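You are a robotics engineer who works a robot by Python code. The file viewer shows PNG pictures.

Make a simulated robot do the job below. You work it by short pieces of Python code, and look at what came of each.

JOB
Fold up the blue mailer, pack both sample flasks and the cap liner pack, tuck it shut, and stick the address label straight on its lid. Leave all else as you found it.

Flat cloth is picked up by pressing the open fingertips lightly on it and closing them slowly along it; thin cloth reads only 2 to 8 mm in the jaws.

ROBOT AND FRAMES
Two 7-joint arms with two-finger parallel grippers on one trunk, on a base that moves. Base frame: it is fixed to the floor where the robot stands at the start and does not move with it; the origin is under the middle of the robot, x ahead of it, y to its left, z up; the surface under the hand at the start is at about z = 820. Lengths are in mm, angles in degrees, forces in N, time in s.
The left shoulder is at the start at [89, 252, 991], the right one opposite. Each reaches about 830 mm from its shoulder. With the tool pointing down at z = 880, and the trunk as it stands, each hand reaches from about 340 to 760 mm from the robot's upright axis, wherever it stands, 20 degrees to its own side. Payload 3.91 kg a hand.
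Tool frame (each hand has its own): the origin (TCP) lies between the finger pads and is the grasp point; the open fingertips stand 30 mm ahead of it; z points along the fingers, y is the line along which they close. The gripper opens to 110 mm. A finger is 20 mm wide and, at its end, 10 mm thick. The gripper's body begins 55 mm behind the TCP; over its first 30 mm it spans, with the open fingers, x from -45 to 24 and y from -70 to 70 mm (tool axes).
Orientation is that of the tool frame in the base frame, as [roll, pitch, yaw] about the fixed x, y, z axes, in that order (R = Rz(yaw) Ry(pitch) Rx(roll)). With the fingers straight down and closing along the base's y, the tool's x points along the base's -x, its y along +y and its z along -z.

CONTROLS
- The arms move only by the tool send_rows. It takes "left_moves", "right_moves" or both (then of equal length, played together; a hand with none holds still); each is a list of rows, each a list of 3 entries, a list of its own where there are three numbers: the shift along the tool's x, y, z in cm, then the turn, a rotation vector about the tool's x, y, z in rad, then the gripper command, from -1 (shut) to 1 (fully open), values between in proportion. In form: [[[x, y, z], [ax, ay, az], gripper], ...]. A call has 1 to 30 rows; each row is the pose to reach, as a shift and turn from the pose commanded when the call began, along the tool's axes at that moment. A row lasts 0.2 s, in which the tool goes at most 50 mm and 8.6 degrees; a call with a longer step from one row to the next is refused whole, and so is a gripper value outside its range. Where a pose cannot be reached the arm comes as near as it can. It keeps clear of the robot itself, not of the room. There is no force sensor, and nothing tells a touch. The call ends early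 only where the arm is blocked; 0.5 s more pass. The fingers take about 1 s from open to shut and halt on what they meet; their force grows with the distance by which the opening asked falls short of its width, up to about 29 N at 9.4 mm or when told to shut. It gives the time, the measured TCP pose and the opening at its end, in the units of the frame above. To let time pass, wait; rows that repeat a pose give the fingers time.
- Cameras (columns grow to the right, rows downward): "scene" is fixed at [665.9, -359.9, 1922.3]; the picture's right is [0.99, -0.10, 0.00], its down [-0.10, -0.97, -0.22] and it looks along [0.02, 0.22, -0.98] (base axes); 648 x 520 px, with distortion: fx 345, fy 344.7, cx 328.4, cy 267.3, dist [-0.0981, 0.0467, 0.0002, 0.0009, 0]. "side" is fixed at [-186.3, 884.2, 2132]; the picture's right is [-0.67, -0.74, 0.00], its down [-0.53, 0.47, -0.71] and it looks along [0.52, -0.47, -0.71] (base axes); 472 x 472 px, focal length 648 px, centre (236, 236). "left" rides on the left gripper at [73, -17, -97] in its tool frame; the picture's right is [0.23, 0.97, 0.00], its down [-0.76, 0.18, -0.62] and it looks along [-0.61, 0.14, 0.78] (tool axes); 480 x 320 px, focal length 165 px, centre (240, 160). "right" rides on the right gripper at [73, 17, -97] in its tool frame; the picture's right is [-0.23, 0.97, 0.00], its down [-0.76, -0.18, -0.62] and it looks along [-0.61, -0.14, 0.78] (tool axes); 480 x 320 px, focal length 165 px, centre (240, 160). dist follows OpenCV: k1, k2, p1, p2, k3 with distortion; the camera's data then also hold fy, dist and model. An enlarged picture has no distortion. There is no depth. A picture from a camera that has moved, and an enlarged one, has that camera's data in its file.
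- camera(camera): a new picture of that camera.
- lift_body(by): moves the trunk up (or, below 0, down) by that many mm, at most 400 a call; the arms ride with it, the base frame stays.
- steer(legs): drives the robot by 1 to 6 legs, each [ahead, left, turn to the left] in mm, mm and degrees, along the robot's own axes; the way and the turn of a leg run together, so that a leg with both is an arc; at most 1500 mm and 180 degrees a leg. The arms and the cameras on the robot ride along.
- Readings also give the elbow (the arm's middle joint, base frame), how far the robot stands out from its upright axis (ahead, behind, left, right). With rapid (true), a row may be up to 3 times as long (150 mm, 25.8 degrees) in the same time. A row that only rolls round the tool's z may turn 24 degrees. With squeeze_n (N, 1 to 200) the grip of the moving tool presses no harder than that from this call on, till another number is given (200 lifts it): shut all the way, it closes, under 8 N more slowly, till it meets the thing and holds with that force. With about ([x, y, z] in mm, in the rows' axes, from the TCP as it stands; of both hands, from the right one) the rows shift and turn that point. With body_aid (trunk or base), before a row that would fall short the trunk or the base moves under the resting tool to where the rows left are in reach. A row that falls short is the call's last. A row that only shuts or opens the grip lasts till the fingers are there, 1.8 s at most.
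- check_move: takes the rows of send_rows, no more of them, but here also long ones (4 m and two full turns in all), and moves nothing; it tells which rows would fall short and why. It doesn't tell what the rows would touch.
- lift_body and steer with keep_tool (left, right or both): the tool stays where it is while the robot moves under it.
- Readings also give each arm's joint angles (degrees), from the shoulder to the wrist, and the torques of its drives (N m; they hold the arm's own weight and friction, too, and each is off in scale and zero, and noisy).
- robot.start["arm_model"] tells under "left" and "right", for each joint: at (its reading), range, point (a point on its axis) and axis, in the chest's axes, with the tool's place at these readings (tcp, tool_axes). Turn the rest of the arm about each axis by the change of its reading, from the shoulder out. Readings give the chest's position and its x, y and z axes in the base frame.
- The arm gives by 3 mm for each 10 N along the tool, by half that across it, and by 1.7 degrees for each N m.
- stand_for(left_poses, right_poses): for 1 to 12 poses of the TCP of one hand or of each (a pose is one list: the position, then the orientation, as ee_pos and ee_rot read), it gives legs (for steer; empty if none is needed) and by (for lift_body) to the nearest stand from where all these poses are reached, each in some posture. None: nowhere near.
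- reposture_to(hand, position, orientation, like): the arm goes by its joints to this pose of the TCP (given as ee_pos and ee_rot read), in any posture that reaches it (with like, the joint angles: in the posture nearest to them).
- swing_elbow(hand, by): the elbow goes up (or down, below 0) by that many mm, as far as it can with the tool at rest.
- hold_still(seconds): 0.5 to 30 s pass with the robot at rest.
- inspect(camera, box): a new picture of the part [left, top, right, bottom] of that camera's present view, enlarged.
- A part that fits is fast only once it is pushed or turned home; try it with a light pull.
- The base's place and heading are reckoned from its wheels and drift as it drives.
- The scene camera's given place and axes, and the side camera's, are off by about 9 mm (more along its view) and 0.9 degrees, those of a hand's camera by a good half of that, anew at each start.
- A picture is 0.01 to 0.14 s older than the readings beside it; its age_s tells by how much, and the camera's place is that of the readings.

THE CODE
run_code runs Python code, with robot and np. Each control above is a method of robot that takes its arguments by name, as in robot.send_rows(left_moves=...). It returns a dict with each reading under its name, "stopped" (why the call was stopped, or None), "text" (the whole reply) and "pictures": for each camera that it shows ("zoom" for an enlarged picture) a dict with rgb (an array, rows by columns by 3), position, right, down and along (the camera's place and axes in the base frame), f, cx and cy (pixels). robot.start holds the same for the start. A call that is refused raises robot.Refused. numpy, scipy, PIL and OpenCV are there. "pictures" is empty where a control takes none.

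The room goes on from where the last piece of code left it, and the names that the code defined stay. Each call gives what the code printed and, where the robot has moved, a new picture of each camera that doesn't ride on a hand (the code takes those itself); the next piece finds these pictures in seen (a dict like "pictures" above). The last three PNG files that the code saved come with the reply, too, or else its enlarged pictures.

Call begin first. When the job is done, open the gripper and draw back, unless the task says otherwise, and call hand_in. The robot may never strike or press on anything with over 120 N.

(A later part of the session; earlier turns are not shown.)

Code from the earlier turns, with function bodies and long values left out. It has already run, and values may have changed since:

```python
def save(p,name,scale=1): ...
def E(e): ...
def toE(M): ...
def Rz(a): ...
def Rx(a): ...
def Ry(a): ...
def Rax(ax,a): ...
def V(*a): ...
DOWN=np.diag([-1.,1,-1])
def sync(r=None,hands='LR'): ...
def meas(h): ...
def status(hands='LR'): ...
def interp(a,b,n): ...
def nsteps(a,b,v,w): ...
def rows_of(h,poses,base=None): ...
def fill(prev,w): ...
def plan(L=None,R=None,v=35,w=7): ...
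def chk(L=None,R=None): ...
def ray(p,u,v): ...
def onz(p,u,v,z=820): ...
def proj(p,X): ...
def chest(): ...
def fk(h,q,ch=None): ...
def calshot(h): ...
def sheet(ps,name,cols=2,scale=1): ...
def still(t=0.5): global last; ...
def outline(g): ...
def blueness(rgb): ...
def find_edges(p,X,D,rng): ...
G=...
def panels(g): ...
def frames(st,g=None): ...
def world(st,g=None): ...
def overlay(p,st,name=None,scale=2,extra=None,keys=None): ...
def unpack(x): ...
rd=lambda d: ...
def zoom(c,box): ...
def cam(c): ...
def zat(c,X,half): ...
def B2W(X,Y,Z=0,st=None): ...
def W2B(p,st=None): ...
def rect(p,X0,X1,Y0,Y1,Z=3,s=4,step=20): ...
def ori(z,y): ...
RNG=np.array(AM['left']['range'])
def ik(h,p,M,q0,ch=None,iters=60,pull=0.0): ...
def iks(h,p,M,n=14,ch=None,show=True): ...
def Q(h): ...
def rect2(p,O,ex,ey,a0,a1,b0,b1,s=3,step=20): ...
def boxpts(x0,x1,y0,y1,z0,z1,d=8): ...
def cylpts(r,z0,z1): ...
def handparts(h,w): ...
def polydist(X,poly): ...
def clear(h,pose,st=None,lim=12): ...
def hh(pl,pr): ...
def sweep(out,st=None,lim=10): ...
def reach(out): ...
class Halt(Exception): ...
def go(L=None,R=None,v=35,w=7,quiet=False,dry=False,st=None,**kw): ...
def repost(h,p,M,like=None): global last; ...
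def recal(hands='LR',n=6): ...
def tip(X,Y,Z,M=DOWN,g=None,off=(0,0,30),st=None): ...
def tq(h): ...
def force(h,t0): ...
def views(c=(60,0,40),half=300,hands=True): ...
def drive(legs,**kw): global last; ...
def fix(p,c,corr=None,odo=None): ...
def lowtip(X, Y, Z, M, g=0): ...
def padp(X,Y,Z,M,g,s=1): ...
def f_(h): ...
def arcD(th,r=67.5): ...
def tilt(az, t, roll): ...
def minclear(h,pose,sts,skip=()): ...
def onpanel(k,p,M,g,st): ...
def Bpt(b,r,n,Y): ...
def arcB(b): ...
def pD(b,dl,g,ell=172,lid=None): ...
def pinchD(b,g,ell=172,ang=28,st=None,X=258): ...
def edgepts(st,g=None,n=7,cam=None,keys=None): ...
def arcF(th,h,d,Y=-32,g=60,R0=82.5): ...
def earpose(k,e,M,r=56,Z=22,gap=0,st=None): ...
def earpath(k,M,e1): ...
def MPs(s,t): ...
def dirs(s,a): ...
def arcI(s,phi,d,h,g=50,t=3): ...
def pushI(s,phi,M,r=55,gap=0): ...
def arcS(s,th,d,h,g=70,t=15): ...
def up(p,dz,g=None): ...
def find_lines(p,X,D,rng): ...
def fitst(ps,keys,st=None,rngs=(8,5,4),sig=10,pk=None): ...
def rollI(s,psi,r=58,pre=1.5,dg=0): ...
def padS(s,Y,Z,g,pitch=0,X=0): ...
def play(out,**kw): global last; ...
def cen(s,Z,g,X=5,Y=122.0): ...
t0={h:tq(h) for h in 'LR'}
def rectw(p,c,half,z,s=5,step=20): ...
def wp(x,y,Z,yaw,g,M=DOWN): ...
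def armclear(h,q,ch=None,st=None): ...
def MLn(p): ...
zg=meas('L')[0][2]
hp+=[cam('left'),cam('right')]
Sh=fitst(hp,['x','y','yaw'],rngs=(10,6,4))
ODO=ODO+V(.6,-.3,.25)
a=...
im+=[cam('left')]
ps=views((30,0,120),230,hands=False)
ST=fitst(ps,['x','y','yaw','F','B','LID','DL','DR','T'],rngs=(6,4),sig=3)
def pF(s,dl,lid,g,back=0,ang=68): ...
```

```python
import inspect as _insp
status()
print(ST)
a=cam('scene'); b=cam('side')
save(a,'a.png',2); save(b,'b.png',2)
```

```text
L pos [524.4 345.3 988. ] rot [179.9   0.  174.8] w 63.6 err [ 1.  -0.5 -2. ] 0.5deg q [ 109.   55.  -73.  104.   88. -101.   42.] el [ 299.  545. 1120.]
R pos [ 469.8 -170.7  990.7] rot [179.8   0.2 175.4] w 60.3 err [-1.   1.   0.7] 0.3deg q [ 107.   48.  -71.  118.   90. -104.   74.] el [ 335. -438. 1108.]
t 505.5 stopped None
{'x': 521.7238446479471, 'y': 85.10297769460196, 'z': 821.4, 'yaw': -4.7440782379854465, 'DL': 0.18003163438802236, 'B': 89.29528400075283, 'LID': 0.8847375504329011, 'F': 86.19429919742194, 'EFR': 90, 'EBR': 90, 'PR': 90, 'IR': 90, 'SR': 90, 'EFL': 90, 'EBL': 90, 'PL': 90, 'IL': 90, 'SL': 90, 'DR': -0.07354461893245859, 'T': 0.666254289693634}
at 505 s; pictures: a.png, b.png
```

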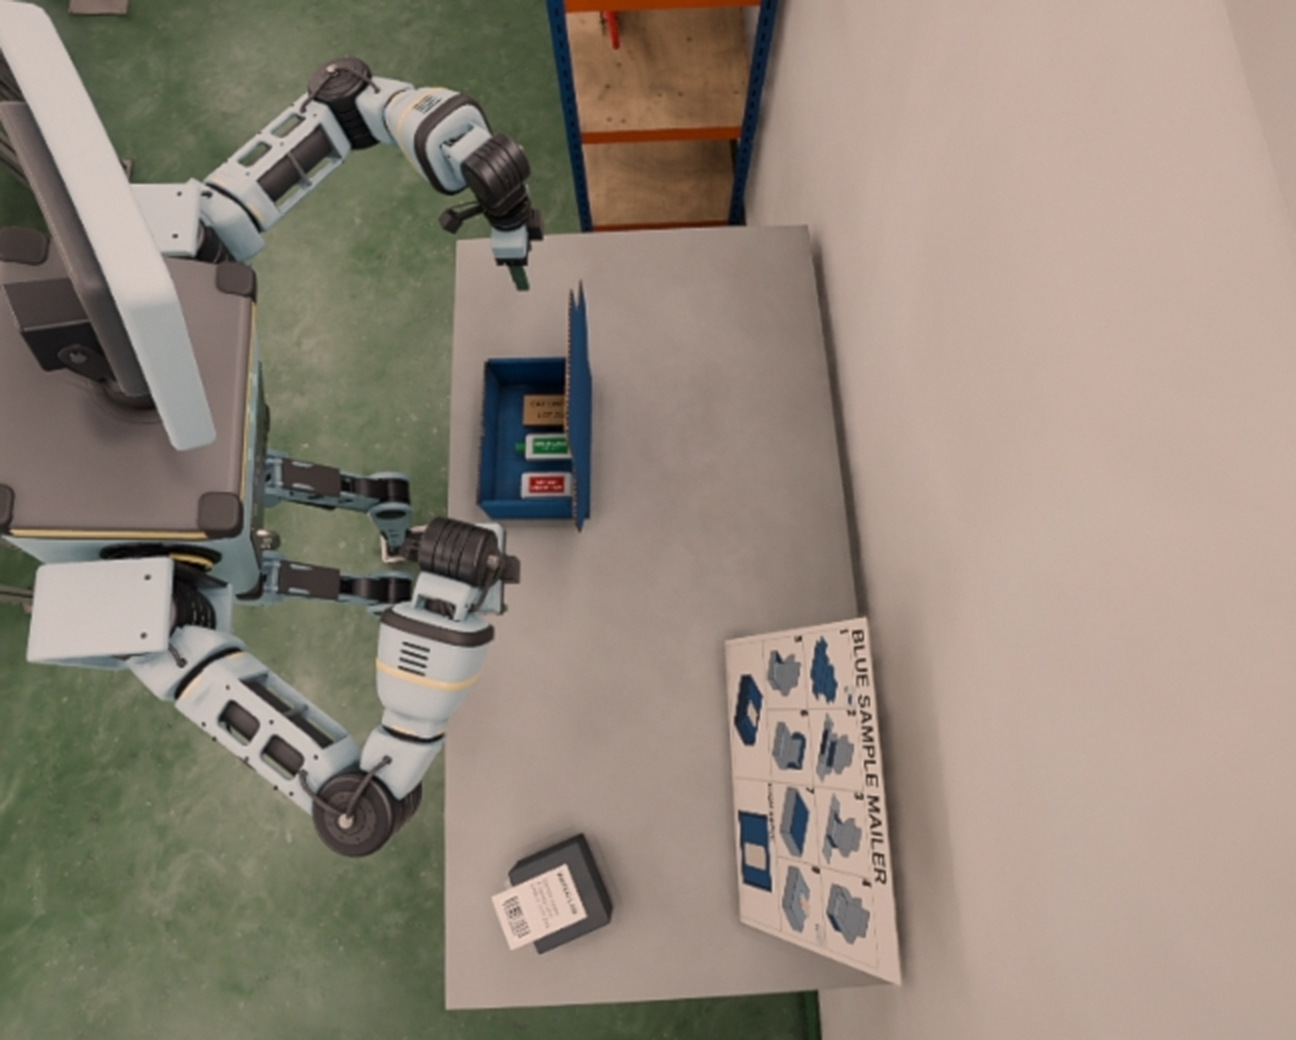

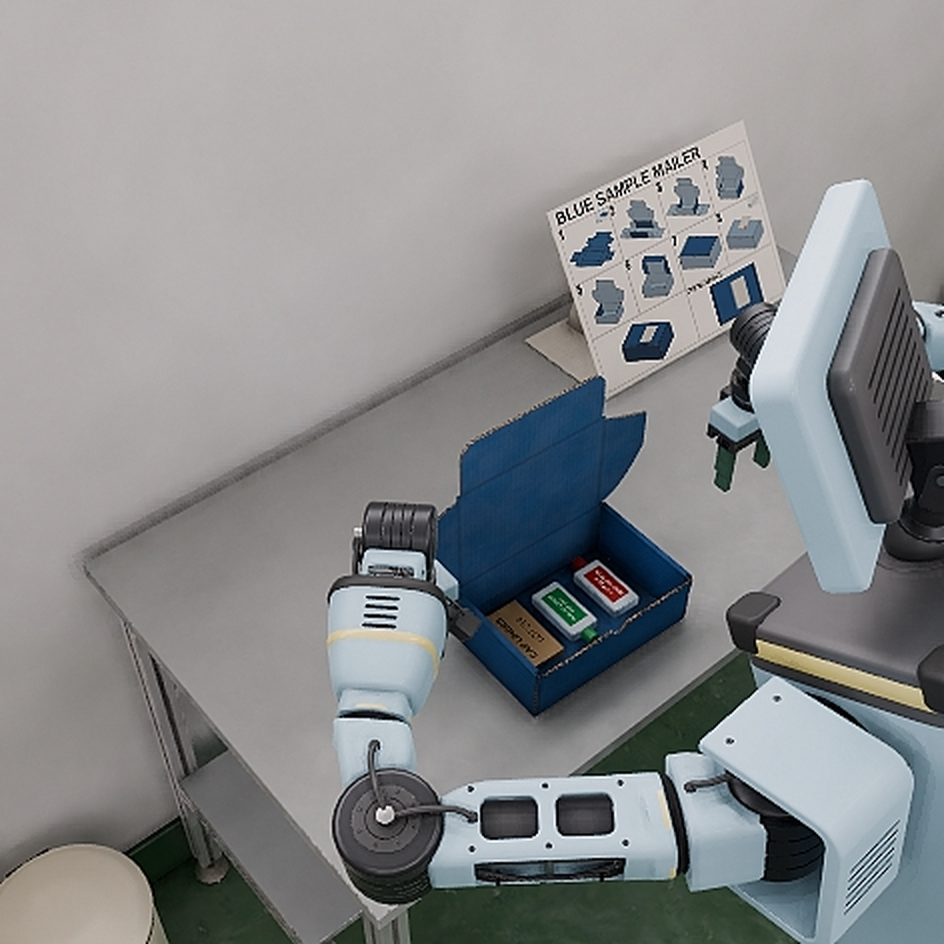

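```python
print(G)
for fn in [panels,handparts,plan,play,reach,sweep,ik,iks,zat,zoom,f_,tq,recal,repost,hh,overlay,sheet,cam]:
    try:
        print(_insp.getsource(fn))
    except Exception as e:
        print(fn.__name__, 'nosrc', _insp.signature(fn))
z1=zoom('side',[275,60,400,185])
z2=zoom('side',[200,170,360,330])
save(z1,'a.png',2); save(z2,'b.png',2)
```

```text
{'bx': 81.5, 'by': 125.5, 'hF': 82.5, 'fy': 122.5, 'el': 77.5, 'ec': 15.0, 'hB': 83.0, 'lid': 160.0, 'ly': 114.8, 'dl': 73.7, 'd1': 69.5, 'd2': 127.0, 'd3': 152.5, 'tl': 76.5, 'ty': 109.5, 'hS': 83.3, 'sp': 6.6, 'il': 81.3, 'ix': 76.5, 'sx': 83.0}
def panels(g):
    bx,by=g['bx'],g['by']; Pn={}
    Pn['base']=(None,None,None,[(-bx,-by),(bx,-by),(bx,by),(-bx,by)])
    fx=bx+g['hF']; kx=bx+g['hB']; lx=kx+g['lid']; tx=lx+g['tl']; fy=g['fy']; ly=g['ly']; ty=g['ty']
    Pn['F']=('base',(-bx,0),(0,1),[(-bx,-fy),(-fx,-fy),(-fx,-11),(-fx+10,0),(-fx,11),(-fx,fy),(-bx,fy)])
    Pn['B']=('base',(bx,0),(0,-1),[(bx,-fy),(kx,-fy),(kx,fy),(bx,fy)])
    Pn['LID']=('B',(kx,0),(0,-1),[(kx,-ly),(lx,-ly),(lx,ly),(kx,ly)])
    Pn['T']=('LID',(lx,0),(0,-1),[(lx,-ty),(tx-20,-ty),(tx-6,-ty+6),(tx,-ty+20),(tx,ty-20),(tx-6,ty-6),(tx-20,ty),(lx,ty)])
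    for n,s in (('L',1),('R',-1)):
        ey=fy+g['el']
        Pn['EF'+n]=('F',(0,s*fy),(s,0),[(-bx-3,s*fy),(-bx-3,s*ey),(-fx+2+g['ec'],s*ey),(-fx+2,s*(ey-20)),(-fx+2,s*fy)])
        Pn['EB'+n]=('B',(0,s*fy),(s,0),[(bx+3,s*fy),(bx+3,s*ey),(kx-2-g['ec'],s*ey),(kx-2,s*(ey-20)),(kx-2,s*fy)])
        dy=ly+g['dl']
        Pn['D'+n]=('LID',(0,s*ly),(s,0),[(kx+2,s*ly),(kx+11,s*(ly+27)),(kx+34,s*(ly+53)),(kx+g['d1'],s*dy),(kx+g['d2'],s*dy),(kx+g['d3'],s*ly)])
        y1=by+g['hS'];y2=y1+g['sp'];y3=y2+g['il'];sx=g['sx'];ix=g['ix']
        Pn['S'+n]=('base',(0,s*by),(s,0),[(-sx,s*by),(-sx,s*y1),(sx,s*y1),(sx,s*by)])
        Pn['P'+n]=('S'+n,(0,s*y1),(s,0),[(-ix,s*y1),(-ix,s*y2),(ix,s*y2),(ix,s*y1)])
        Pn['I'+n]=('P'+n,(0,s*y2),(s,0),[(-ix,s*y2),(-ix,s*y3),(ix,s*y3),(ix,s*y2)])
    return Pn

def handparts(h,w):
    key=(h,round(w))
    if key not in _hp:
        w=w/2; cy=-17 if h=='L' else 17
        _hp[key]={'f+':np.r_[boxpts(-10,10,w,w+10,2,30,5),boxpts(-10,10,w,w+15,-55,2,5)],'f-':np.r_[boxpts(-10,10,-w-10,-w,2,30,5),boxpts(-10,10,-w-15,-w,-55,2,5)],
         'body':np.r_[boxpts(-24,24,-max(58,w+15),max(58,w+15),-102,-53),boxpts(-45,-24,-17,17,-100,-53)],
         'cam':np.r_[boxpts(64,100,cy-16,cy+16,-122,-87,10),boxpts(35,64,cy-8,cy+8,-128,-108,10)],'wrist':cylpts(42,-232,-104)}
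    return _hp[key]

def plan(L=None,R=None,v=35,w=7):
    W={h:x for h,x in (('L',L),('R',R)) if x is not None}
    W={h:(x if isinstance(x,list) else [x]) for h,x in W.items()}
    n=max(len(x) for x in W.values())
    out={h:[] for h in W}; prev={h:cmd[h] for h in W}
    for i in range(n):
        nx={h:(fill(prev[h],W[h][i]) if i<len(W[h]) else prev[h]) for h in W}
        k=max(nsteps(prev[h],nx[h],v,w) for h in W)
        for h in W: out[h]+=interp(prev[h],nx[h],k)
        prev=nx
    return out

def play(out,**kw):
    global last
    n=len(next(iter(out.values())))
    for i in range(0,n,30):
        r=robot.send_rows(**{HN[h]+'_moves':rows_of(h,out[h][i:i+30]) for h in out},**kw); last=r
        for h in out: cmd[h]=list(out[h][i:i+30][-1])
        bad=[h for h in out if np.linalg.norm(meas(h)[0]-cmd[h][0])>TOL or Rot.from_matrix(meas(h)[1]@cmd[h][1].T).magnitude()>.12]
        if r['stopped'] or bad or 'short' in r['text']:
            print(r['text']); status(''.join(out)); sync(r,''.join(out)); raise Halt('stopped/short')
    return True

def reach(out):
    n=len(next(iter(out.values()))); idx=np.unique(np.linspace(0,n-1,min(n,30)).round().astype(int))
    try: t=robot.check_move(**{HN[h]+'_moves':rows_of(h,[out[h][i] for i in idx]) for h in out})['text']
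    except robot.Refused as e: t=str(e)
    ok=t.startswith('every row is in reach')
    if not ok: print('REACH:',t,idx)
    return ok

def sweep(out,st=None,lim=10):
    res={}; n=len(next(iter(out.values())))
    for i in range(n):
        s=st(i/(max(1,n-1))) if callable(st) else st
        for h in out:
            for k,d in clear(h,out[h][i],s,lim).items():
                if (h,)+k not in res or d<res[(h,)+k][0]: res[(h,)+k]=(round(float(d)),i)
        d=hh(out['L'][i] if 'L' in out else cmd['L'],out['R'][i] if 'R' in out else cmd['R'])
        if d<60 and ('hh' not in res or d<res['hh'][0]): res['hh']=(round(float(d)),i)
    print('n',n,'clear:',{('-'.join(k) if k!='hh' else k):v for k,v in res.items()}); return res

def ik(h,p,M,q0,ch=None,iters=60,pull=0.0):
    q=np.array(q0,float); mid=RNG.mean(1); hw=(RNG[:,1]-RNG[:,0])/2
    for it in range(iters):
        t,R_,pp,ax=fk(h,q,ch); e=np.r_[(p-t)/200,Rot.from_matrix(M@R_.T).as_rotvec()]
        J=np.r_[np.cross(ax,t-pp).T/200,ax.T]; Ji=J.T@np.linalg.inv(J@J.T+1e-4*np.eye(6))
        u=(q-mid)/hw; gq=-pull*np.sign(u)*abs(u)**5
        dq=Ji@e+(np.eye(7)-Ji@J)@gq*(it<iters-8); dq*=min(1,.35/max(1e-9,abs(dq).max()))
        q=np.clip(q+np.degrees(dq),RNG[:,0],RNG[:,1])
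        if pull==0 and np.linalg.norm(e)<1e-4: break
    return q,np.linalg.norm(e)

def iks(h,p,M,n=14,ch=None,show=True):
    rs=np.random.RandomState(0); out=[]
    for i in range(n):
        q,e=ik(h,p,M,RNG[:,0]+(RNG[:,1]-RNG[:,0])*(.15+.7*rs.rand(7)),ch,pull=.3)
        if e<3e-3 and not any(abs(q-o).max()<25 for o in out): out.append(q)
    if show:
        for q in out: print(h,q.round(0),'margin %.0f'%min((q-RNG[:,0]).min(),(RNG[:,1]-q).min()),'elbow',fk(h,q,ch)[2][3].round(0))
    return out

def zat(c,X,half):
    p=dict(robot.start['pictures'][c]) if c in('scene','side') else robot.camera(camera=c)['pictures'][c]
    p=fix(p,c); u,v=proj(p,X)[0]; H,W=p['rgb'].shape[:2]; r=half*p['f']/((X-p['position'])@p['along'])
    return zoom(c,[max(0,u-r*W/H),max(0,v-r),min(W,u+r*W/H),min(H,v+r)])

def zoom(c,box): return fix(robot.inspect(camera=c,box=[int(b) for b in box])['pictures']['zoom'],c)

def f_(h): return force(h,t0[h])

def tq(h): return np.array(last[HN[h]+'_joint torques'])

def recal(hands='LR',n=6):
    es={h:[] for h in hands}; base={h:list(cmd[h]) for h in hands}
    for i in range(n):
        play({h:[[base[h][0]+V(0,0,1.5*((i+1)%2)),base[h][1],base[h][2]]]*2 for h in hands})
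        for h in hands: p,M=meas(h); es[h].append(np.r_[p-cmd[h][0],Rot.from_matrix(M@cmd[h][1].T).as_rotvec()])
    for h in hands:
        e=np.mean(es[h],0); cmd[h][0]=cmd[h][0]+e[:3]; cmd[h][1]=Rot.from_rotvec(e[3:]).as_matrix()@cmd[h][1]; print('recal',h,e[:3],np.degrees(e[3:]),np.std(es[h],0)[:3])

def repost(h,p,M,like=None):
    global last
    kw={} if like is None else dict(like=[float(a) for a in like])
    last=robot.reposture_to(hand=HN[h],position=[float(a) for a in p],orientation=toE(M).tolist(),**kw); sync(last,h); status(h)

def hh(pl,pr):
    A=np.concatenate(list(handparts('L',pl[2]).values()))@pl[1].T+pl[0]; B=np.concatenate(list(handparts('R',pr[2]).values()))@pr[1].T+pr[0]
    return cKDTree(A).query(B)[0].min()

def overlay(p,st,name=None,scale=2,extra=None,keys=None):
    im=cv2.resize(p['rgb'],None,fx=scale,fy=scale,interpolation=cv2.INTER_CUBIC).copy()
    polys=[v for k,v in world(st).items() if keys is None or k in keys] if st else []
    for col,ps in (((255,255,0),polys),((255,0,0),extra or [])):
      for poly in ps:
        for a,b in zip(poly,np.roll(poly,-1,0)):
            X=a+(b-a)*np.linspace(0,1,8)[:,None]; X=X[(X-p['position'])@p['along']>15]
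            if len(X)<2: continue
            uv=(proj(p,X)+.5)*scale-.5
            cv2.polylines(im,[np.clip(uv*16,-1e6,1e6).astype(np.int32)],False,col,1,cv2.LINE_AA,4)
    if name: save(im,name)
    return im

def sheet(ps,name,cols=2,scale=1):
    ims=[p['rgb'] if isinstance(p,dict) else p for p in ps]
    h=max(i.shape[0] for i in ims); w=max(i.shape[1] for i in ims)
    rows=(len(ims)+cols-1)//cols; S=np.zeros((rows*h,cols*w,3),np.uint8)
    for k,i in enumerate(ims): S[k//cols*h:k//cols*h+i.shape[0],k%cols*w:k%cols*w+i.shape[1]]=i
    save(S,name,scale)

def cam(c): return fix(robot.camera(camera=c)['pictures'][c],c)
at 505 s; pictures: a.png, b.png
```

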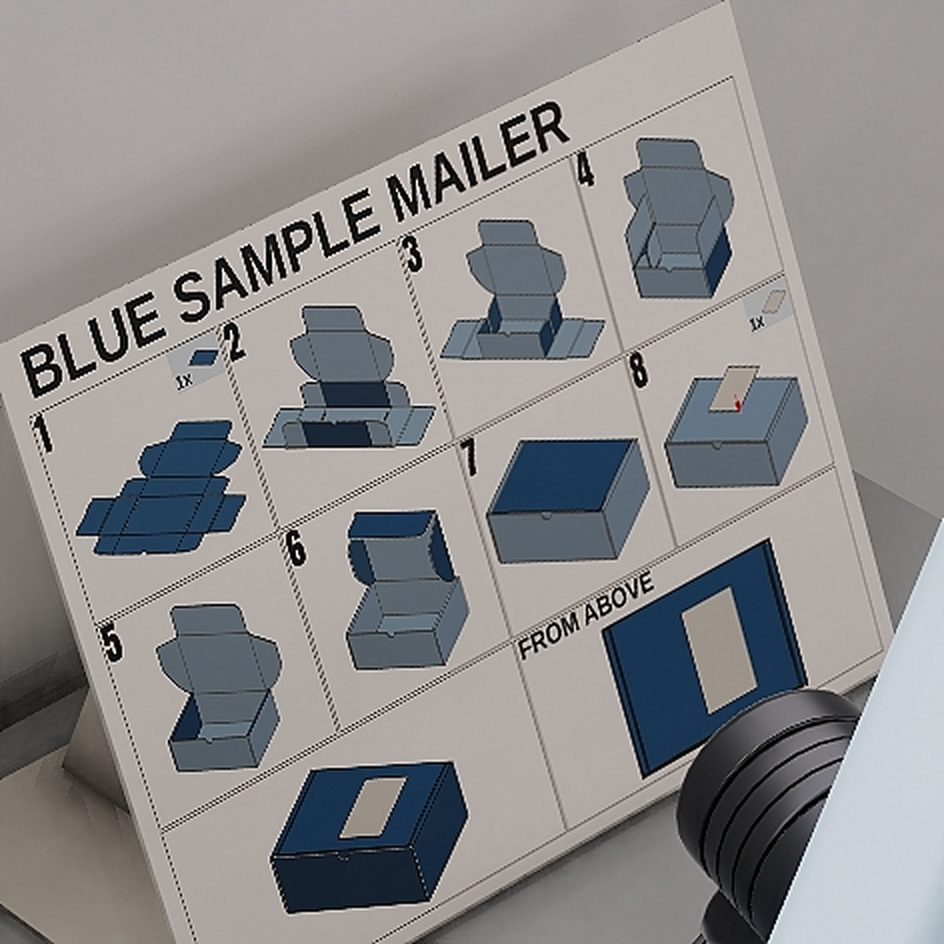

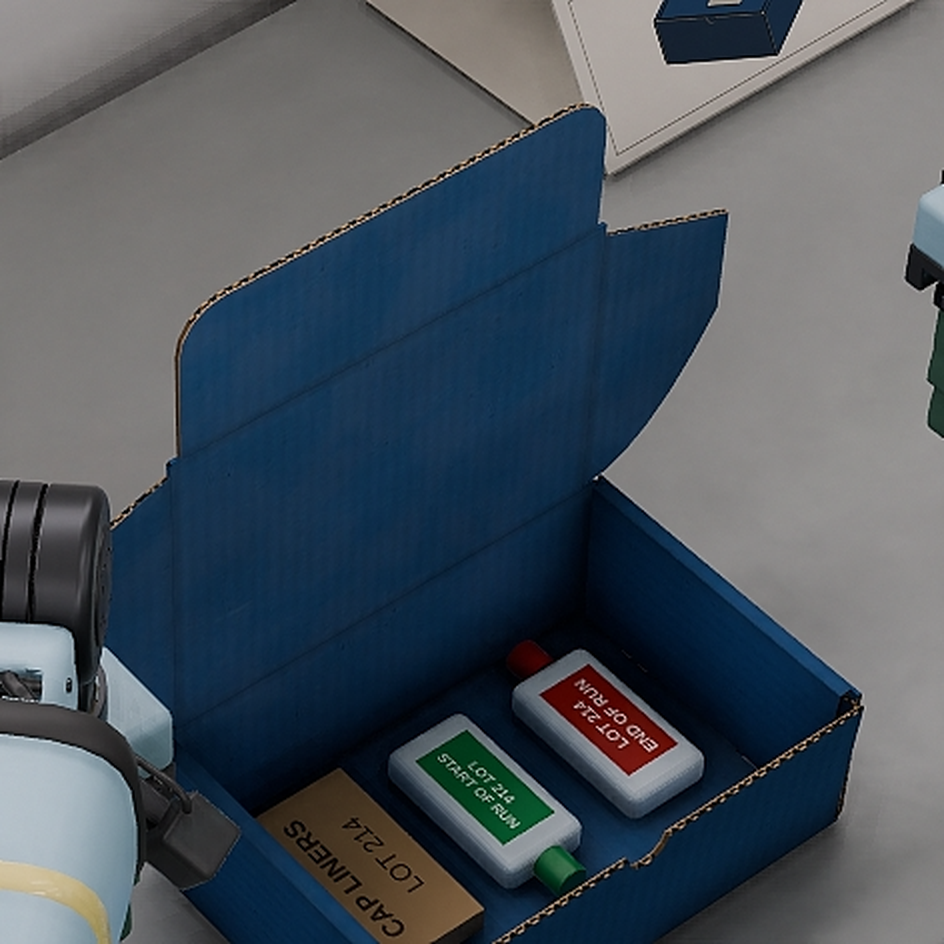

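```python
print(RNG)
ch0=chest(); print(ch0)
def chs(dx=0,dy=0,dz=0):
    c=chest(); c=list(c)
    for i,a in enumerate(c):
        if np.shape(a)==(3,): c[i]=a+V(dx,dy,dz)
    return tuple(c)
seqA=[(0,1,24,65),(0,1,24,0),(30,1,3,0),(60,1,3,0),(92,1,3,0),(92,20,3,0),(92,40,3,0),(92,55,3,0),(92,55,20,35),(92,55,20,70)]
for dx in (-60,-100):
  ch=chs(dx)
  for h,s in (('L',1),('R',-1)):
    q=Q(h)
    for dl,lid,g,b in seqA:
        p,M,_=pF(s,dl,lid,g,b); q,e=ik(h,p,M,q,ch,pull=.1)
        print(dx,h,(dl,lid,b),q.round(0),'e %.3f'%e,'el',fk(h,q,ch)[2][3].round(0),'wr',fk(h,q,ch)[2][5].round(0))
```

```text
[[ -66.  170.]
 [ -23.  147.]
 [-147.  147.]
 [   2.  144.]
 [-164.  164.]
 [-115.  115.]
 [-172.  172.]]
(array([  71.1,   37.1, 1147.3]), array([[ 0.9, -0. ,  0.4],
       [ 0. ,  1. ,  0. ],
       [-0.4,  0. ,  0.9]]))
-60 L (0, 1, 65) [123.  26. -76.  48. 104. -99. -69.] e 0.000 el [ 336.  410. 1179.] wr [ 623.  330. 1261.]
-60 L (0, 1, 0) [117.  27. -77.  54. 103. -92. -66.] e 0.000 el [ 337.  414. 1147.] wr [ 621.  306. 1201.]
-60 L (30, 1, 0) [115.  36. -76.  77.  95. -82. -25.] e 0.000 el [ 312.  464. 1138.] wr [ 564.  295. 1200.]
-60 L (60, 1, 0) [116.  38. -79.  90.  83. -79.  16.] e 0.000 el [ 306.  474. 1143.] wr [ 519.  257. 1200.]
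-60 L (92, 1, 0) [121.  33. -85.  93.  75. -85.  57.] e 0.000 el [ 321.  447. 1162.] wr [ 499.  198. 1200.]
-60 L (92, 20, 0) [113.  42. -85. 116.  50. -80.  73.] e 0.000 el [ 293.  491. 1126.] wr [ 409.  206. 1147.]
-60 L (92, 40, 0) [ 96.  46. -82. 129.  14. -80.  82.] e 0.000 el [ 263.  511. 1053.] wr [ 339.  211. 1062.]
-60 L (92, 55, 0) [ 75.  46. -75. 130. -17. -76.  83.] e 0.000 el [219. 510. 976.] wr [308. 214. 985.]
-60 L (92, 55, 35) [ 65.  46. -67. 136. -19. -78.  76.] e 0.000 el [190. 510. 948.] wr [274. 216. 994.]
-60 L (92, 55, 70) [ 54.  45. -59. 143. -22. -80.  69.] e 0.000 el [159. 505. 920.] wr [ 240.  219. 1002.]
-60 R (0, 1, 65) [121.  27. -74.  67. 102. -92. -42.] e 0.000 el [ 339. -340. 1168.] wr [ 581. -173. 1261.]
-60 R (0, 1, 0) [115.  26. -76.  69.  99. -85. -41.] e 0.000 el [ 343. -332. 1139.] wr [ 584. -149. 1200.]
-60 R (30, 1, 0) [116.  31. -78.  86.  88. -79.  -0.] e 0.000 el [ 332. -359. 1141.] wr [ 529. -129. 1200.]
-60 R (60, 1, 0) [119.  29. -83.  94.  78. -81.  40.] e 0.000 el [ 337. -348. 1156.] wr [ 491.  -84. 1200.]
-60 R (92, 1, 0) [125.  21. -90.  91.  76. -87.  77.] e 0.000 el [ 350. -302. 1183.] wr [ 481.  -23. 1200.]
-60 R (92, 20, 0) [122.  24. -95. 111.  53. -89.  96.] e 0.000 el [ 346. -320. 1166.] wr [ 391.  -15. 1147.]
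-60 R (92, 40, 0) [ 110.   23.  -98.  122.   20. -101.  104.] e 0.000 el [ 347. -315. 1098.] wr [ 321.   -9. 1062.]
-60 R (92, 55, 0) [  80.   23.  -84.  122.  -21. -102.   85.] e 0.000 el [ 289. -314.  951.] wr [289.  -7. 985.]
-60 R (92, 55, 35) [ 52.  13. -61. 127. -41. -93.  58.] e 0.000 el [ 185. -265.  846.] wr [256.  -4. 994.]
-60 R (92, 55, 70) [ 35.   3. -52. 132. -52. -83.  43.] e 0.000 el [  97. -208.  811.] wr [ 222.   -0. 1002.]
-100 L (0, 1, 65) [ 127.    4.  -67.    2.   89. -103.  -93.] e 0.036 el [ 313.  287. 1212.] wr [ 615.  329. 1262.]
-100 L (0, 1, 0) [ 150.  -23.  -72.    2.   82.  -96. -167.] e 2.583 el [ 229.  134. 1309.] wr [ 476.   32. 1465.]
-100 L (30, 1, 0) [ 170.  -23.  -75.    2.   79. -108. -172.] e 3.472 el [ 158.  134. 1380.] wr [ 336.   31. 1611.]
-100 L (60, 1, 0) [ 170.  -23.  -57.    2.   94. -115. -172.] e 4.099 el [ 152.  137. 1386.] wr [ 334.   33. 1613.]
-100 L (92, 1, 0) [ 170.  -23.  -48.    2.  102.  -92. -172.] e 3.998 el [ 149.  140. 1389.] wr [ 333.   34. 1614.]
-100 L (92, 20, 0) [ 170.  -23.  -67.    2.   83.  -77. -172.] e 4.008 el [ 155.  135. 1383.] wr [ 335.   32. 1611.]
-100 L (92, 40, 0) [ 170.  -23.  -75.    2.   75. -102. -172.] e 3.868 el [ 158.  134. 1380.] wr [ 336.   31. 1611.]
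-100 L (92, 55, 0) [ 156.   -5. -147.  129.    7.  -75. -172.] e 1.044 el [ 259.  244. 1327.] wr [ 255.  120. 1044.]
-100 L (92, 55, 35) [ 157.   -7. -147.  136.    8.  -80. -172.] e 0.979 el [ 253.  236. 1333.] wr [ 223.  131. 1045.]
-100 L (92, 55, 70) [ 158.   -8. -147.  142.   10.  -86. -172.] e 0.899 el [ 249.  228. 1337.] wr [ 192.  143. 1045.]
-100 R (0, 1, 65) [121.  20. -73.  50.  99. -94. -52.] e 0.000 el [ 312. -297. 1174.] wr [ 581. -173. 1261.]
-100 R (0, 1, 0) [116.  19. -75.  53.  97. -88. -50.] e 0.000 el [ 316. -291. 1143.] wr [ 584. -149. 1200.]
-100 R (30, 1, 0) [116.  26. -77.  74.  88. -80.  -8.] e 0.000 el [ 304. -332. 1140.] wr [ 529. -129. 1200.]
-100 R (60, 1, 0) [118.  25. -82.  83.  78. -80.  33.] e 0.000 el [ 305. -326. 1151.] wr [ 491.  -84. 1200.]
-100 R (92, 1, 0) [123.  17. -88.  80.  74. -87.  70.] e 0.000 el [ 316. -282. 1174.] wr [ 481.  -23. 1200.]
-100 R (92, 20, 0) [119.  23. -92. 103.  51. -86.  89.] e 0.000 el [ 310. -313. 1153.] wr [ 391.  -15. 1147.]
-100 R (92, 40, 0) [107.  23. -94. 115.  18. -96.  98.] e 0.000 el [ 304. -317. 1083.] wr [ 321.   -9. 1062.]
-100 R (92, 55, 0) [ 82.  22. -82. 115. -18. -96.  86.] e 0.000 el [ 257. -313.  962.] wr [289.  -7. 985.]
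-100 R (92, 55, 35) [ 61.  16. -64. 121. -33. -93.  65.] e 0.000 el [ 188. -281.  877.] wr [256.  -4. 994.]
-100 R (92, 55, 70) [ 44.   6. -52. 126. -44. -85.  49.] e 0.000 el [ 108. -227.  826.] wr [ 222.   -0. 1002.]
at 505 s; pictures: none, as the robot has not moved
```

```python
drive([[-55,40,0]])
status()
print(chest())
ch=chest()
for h,s in (('L',1),('R',-1)):
    q=Q(h)
    for dl,lid,g,b in seqA:
        p,M,_=pF(s,dl,lid,g,b); q,e=ik(h,p,M,q,ch,pull=.1)
        print(h,(dl,lid,b),q.round(0),'e %.3f'%e,'el',fk(h,q,ch)[2][3].round(0),'wr',fk(h,q,ch)[2][5].round(0))
aL=pF(1,0,1,30,70); aR=pF(-1,0,1,30,70)
print(W2B(aL[0]),W2B(aR[0]))
go(L=[tip(-20,265,270,DOWN,30),aL],R=[tip(-20,-265,270,DOWN,30),aR],dry=True)
```

```text
[-32.2, 72.3, 0.5] None [553.0, 291.0, 583.0, 551.0]
L pos [467.2 385.4 989.8] rot [180.    0.  174.9] w 63.6 err [0. 0. 0.] 0.0deg q [ 109.   55.  -73.  104.   88. -102.   42.] el [ 245.  587. 1118.]
R pos [ 413.5 -131.8  991.8] rot [179.9   0.3 175.5] w 60.3 err [0. 0. 0.] 0.0deg q [ 107.   48.  -71.  118.   90. -104.   74.] el [ 281. -402. 1109.]
t 506.9 stopped None
(array([  13.8,   77.1, 1147.4]), array([[ 0.9, -0. ,  0.4],
       [ 0. ,  1. ,  0. ],
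       [-0.4, -0. ,  0.9]]))
L (0, 1, 65) [122.  23. -75.  50. 103. -97. -64.] e 0.000 el [ 344.  434. 1178.] wr [ 623.  330. 1261.]
L (0, 1, 0) [117.  23. -77.  55. 102. -91. -62.] e 0.000 el [ 346.  435. 1146.] wr [ 621.  306. 1201.]
L (30, 1, 0) [115.  32. -77.  77.  94. -81. -21.] e 0.000 el [ 326.  483. 1139.] wr [ 564.  295. 1200.]
L (60, 1, 0) [117.  33. -80.  89.  82. -79.  21.] e 0.000 el [ 323.  489. 1146.] wr [ 519.  257. 1200.]
L (92, 1, 0) [122.  27. -86.  91.  75. -85.  61.] e 0.000 el [ 336.  459. 1167.] wr [ 499.  198. 1200.]
L (92, 20, 0) [115.  35. -87. 114.  50. -82.  78.] e 0.000 el [ 317.  500. 1134.] wr [ 409.  206. 1147.]
L (92, 40, 0) [ 99.  39. -86. 127.  14. -85.  86.] e 0.000 el [ 293.  517. 1055.] wr [ 339.  211. 1062.]
L (92, 55, 0) [ 76.  39. -78. 128. -18. -81.  82.] e 0.000 el [245. 516. 963.] wr [308. 214. 985.]
L (92, 55, 35) [ 64.  37. -67. 134. -22. -83.  72.] e 0.000 el [208. 509. 920.] wr [274. 216. 994.]
L (92, 55, 70) [ 51.  33. -57. 141. -27. -83.  61.] e 0.000 el [164. 492. 879.] wr [ 240.  219. 1002.]
R (0, 1, 65) [120.  32. -74.  69. 103. -93. -45.] e 0.000 el [ 330. -326. 1167.] wr [ 581. -173. 1261.]
R (0, 1, 0) [115.  31. -76.  72. 100. -86. -44.] e 0.000 el [ 334. -320. 1139.] wr [ 584. -149. 1200.]
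R (30, 1, 0) [115.  37. -78.  88.  90. -79.  -3.] e 0.000 el [ 320. -348. 1140.] wr [ 529. -129. 1200.]
R (60, 1, 0) [118.  35. -82.  97.  79. -81.  37.] e 0.000 el [ 324. -340. 1152.] wr [ 491.  -84. 1200.]
R (92, 1, 0) [124.  27. -90.  95.  75. -87.  75.] e 0.000 el [ 342. -298. 1179.] wr [ 481.  -23. 1200.]
R (92, 20, 0) [121.  31. -93. 116.  51. -89.  93.] e 0.000 el [ 335. -319. 1158.] wr [ 391.  -15. 1147.]
R (92, 40, 0) [ 107.   31.  -95.  127.   17. -100.  100.] e 0.000 el [ 331. -317. 1084.] wr [ 321.   -9. 1062.]
R (92, 55, 0) [ 76.  30. -80. 127. -22. -99.  83.] e 0.000 el [ 270. -312.  946.] wr [289.  -7. 985.]
R (92, 55, 35) [ 51.  21. -59. 132. -37. -92.  60.] e 0.000 el [ 180. -268.  853.] wr [256.  -4. 994.]
R (92, 55, 70) [ 33.   9. -49. 137. -47. -82.  43.] e 0.000 el [  92. -205.  811.] wr [ 222.   -0. 1002.]
[ 81.6 183.  269.3] [  81.6 -183.   269.3]
n 19 clear: {}
at 507 s; pictures: scene, side
```

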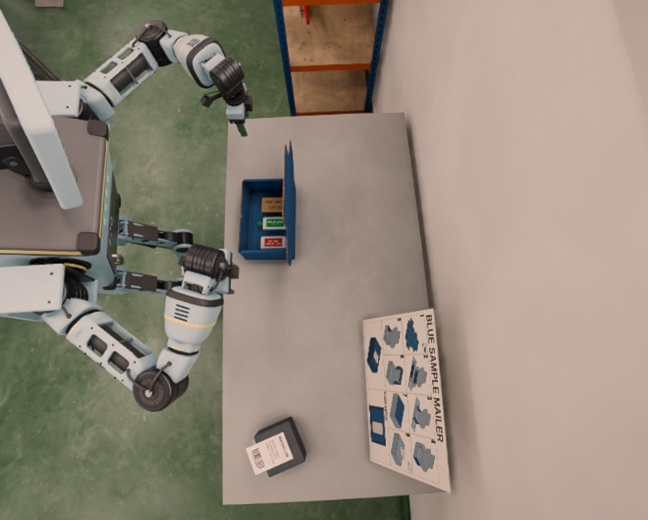

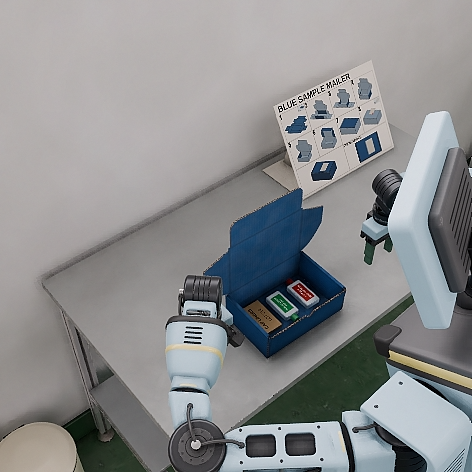

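```python
go(L=[tip(-20,265,270,DOWN,30),aL],R=[tip(-20,-265,270,DOWN,30),aR])
recal('LR',4)
go(L=aL,R=aR)
ps=[cam('left'),cam('right')]
s1=fitst(ps,['x','y','yaw','LID','DL','DR','T'])
sheet([overlay(p,s1) for p in ps],'a.png',cols=1)
```

```text
L pos [ 617.4  258.9 1088.9] rot [179.7  21.7  85. ] w 29.7 err [-0.7 -1.9 -0.4] 0.3deg q [123.  23. -75.  50. 103. -98. -64.] el [ 344.  432. 1179.]
R pos [ 589.7 -103.9 1087.6] rot [-179.7   22.3  -94.7] w 30.0 err [ 1.8  0.1 -1.7] 0.3deg q [122.  33. -76.  69. 104. -92. -45.] el [ 329. -330. 1172.]
t 511.2 stopped None
recal L [ 1.  -1.3  0. ] [ 0.4 -0.   0.1] [0.5 0.5 0.6]
recal R [ 0.9  0.4 -1.1] [ 0.2  0.  -0.3] [0.5 0.9 0.5]
L pos [ 618.7  262.7 1088.7] rot [179.6  22.2  85.3] w 29.7 err [ 0.6  1.9 -0.6] 0.3deg q [122.  23. -75.  50. 103. -98. -64.] el [ 345.  438. 1180.]
R pos [ 588.  -104.8 1090.2] rot [-179.7   21.7  -94.3] w 30.0 err [ 0.1 -0.8  0.9] 0.4deg q [122.  33. -76.  69. 104. -93. -46.] el [ 331. -328. 1176.]
t 514.0 stopped None
[51, 44, 0, 0] med 0.40 {'x': 521.0, 'y': 83.7, 'yaw': -5.2, 'LID': 1.3, 'DL': 1.1, 'DR': 3.5, 'T': -0.5}
at 514 s; pictures: scene, side, a.png
```

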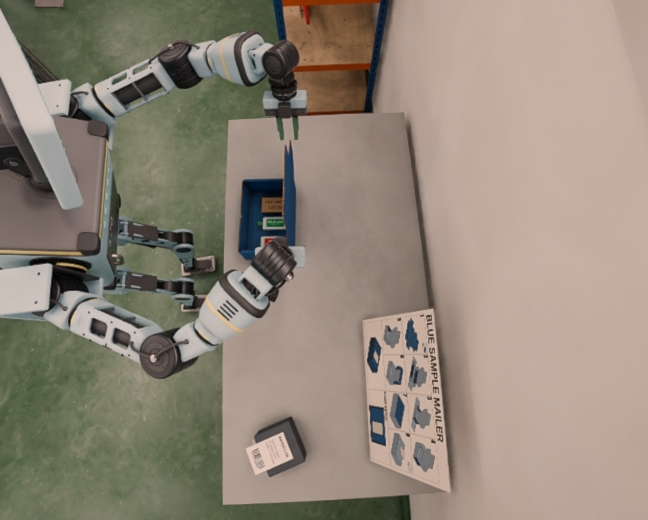

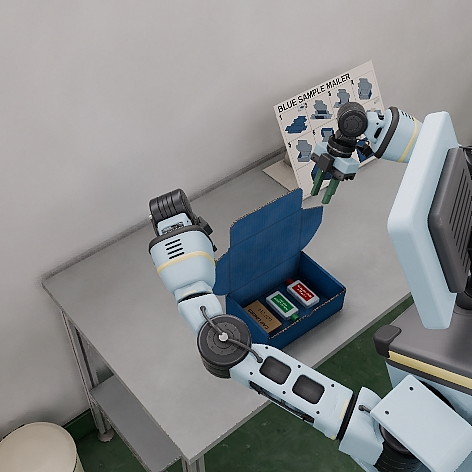

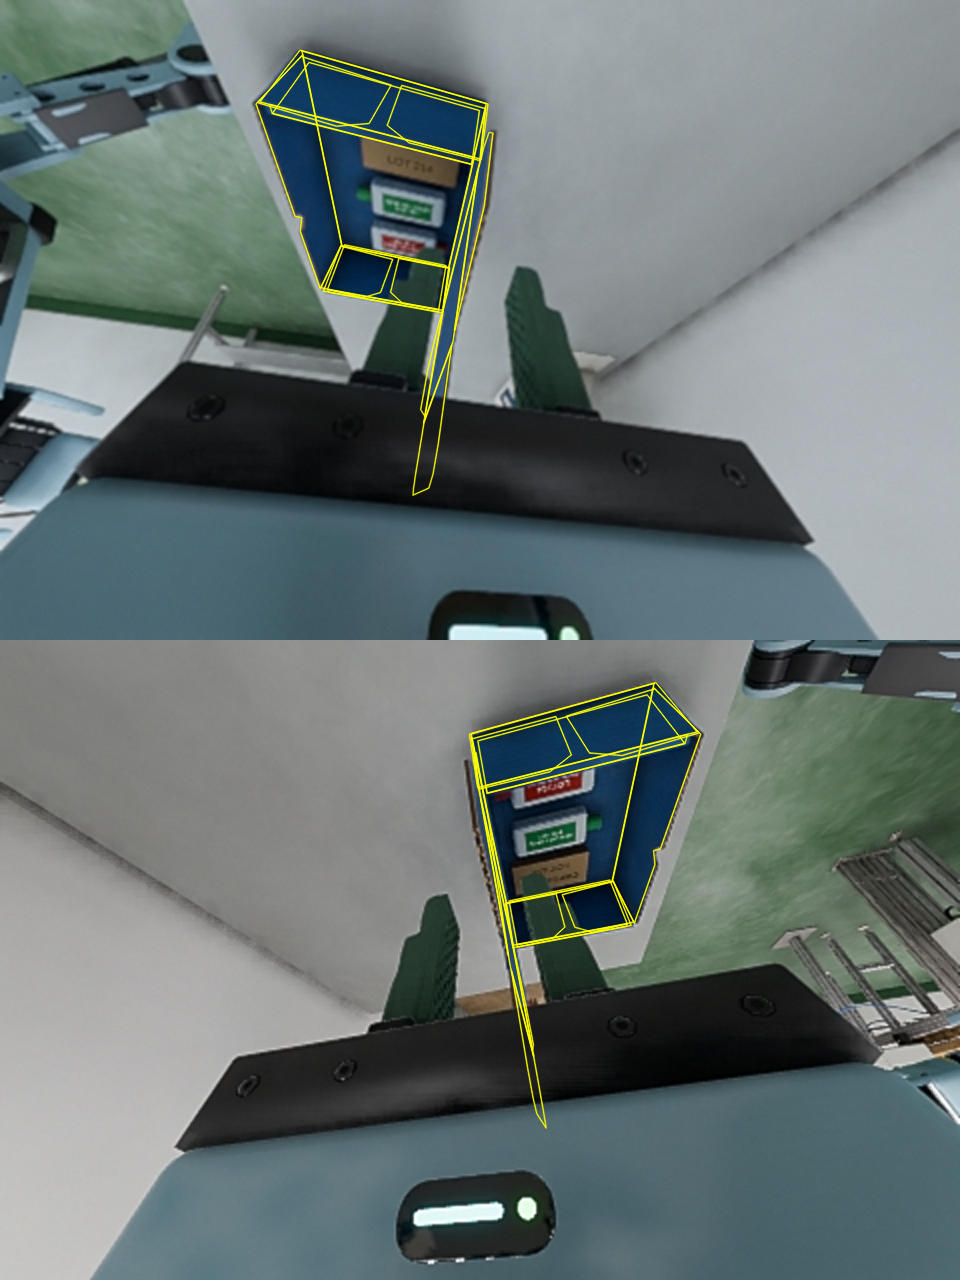

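```python
ST.update(x=521.2,y=84.0,yaw=-5.1,LID=1.2,DL=0,DR=0,T=0)
go(L=pF(1,0,1.2,24,0),R=pF(-1,0,1.2,24,0),v=15)
for h in 'LR': t0[h]=tq(h)
go(L=[(None,None,10),(None,None,0),(None,None,0)],R=[(None,None,10),(None,None,0),(None,None,0)],squeeze_n=12)
print(f_('L'),f_('R'))
ang=[10,20,30]
go(L=[pF(1,a,1.2,0) for a in ang],R=[pF(-1,a,1.2,0) for a in ang],w=5)
ps=views((60,0,120),260)
st=dict(ST,DL=30,DR=30)
sheet([overlay(p,st,scale=1) for p in ps],'a.png',cols=2,scale=1.3)
```

```text
L pos [ 616.5  232.9 1025.9] rot [179.8  22.2  84.7] w 24.2 err [ 0.2 -0.   1.5] 0.4deg q [117.  23. -77.  55. 103. -91. -62.] el [ 348.  437. 1145.]
R pos [ 588.7  -80.  1023.3] rot [-179.6   21.6  -94.9] w 24.1 err [ 0.3 -0.6 -1.1] 0.4deg q [117.  32. -78.  73. 101. -85. -43.] el [ 336. -326. 1141.]
t 515.5 stopped None
L pos [ 616.4  232.8 1026.1] rot [179.9  22.1  84.5] w 2.4 err [ 0.1 -0.1  1.7] 0.6deg q [117.  23. -77.  55. 103. -91. -62.] el [ 348.  437. 1145.]
R pos [ 588.9  -80.  1023.2] rot [-179.7   21.8  -94.9] w 2.4 err [ 0.5 -0.6 -1.2] 0.3deg q [117.  32. -78.  73. 101. -85. -43.] el [ 336. -326. 1141.]
t 517.7 stopped None
[-0.1  0.6  0.6] [ 0.1 -0.1  0.1]
L pos [ 594.8  231.  1024. ] rot [179.7  22.5 114.7] w 2.5 err [-0.1  1.8 -0.2] 0.3deg q [117.  32. -79.  77.  95. -79. -21.] el [ 326.  485. 1144.]
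R pos [ 567.5  -73.1 1023.3] rot [-179.5   22.1 -124.7] w 2.4 err [-0.5 -1.1 -0.9] 0.3deg q [117.  38. -80.  90.  90. -78.  -2.] el [ 317. -354. 1143.]
t 519.3 stopped None
at 519 s; pictures: scene, side, a.png
```

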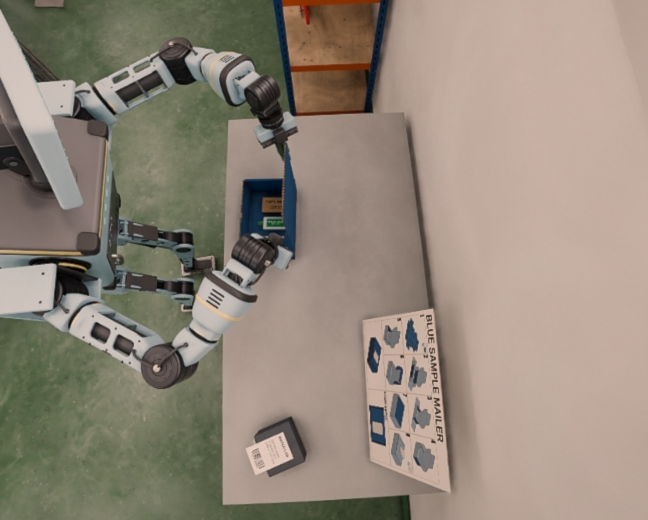

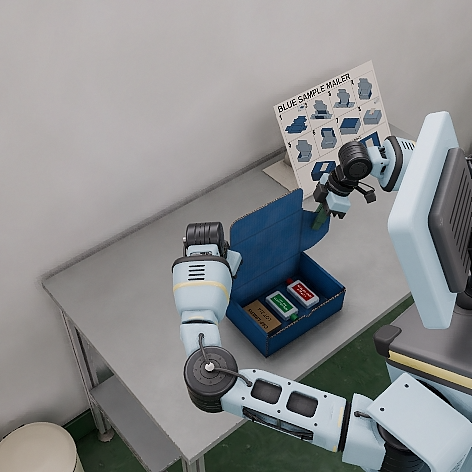

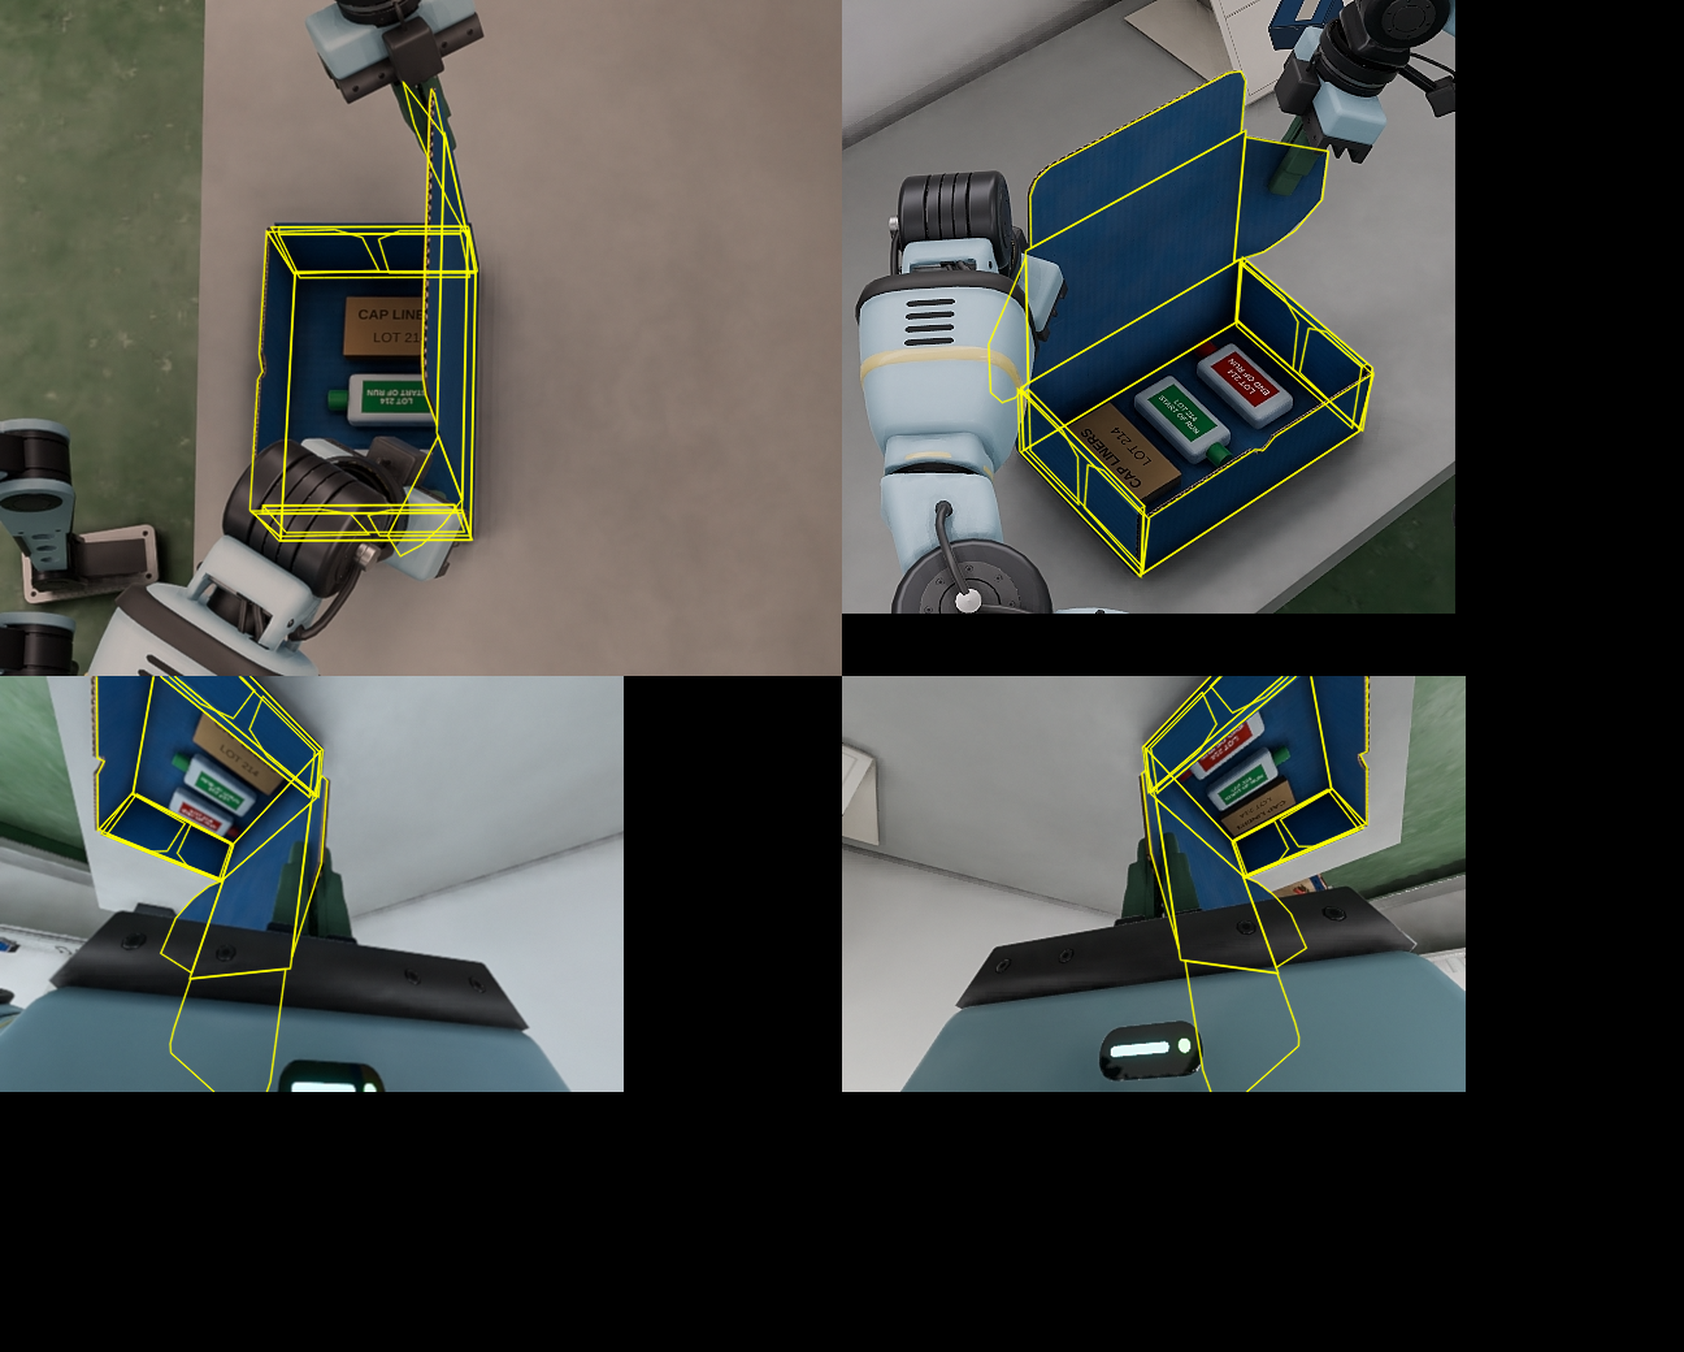

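```python
seq=[(a,1.2) for a in (40,50,60,70,80,87,94)]+[(94,8),(94,15)]
go(L=[pF(1,a,l,0) for a,l in seq],R=[pF(-1,a,l,0) for a,l in seq],w=5.1)
ps=views((30,0,120),230)
st=dict(ST,DL=94,DR=94,LID=15)
s1=fitst(ps,['x','y','yaw','LID','DL','DR'],st)
sheet([overlay(p,st,scale=1) for p in ps[:2]],'a.png',cols=2,scale=1.3)
sheet(ps[2:],'b.png',cols=1,scale=2)
```

```text
L pos [ 543.1  194.8 1009.9] rot [-178.6   36.1  179. ] w 2.5 err [-0.3  0.5 -0.4] 0.6deg q [121.  34. -90. 109.  59. -80.  76.] el [ 322.  490. 1155.]
R pos [ 521.4  -28.8 1009.8] rot [178.8  35.8 170.7] w 2.4 err [-2.1 -0.3 -0.5] 0.6deg q [121.  30. -90. 111.  58. -90.  91.] el [ 338. -316. 1161.]
t 523.2 stopped None
[26, 28, 0, 0, 18, 23, 8, 9] med 0.43 {'x': 524.6, 'y': 83.2, 'yaw': -4.7, 'LID': 15.2, 'DL': 92.4, 'DR': 91.8}
at 523 s; pictures: scene, side, a.png, b.png
```

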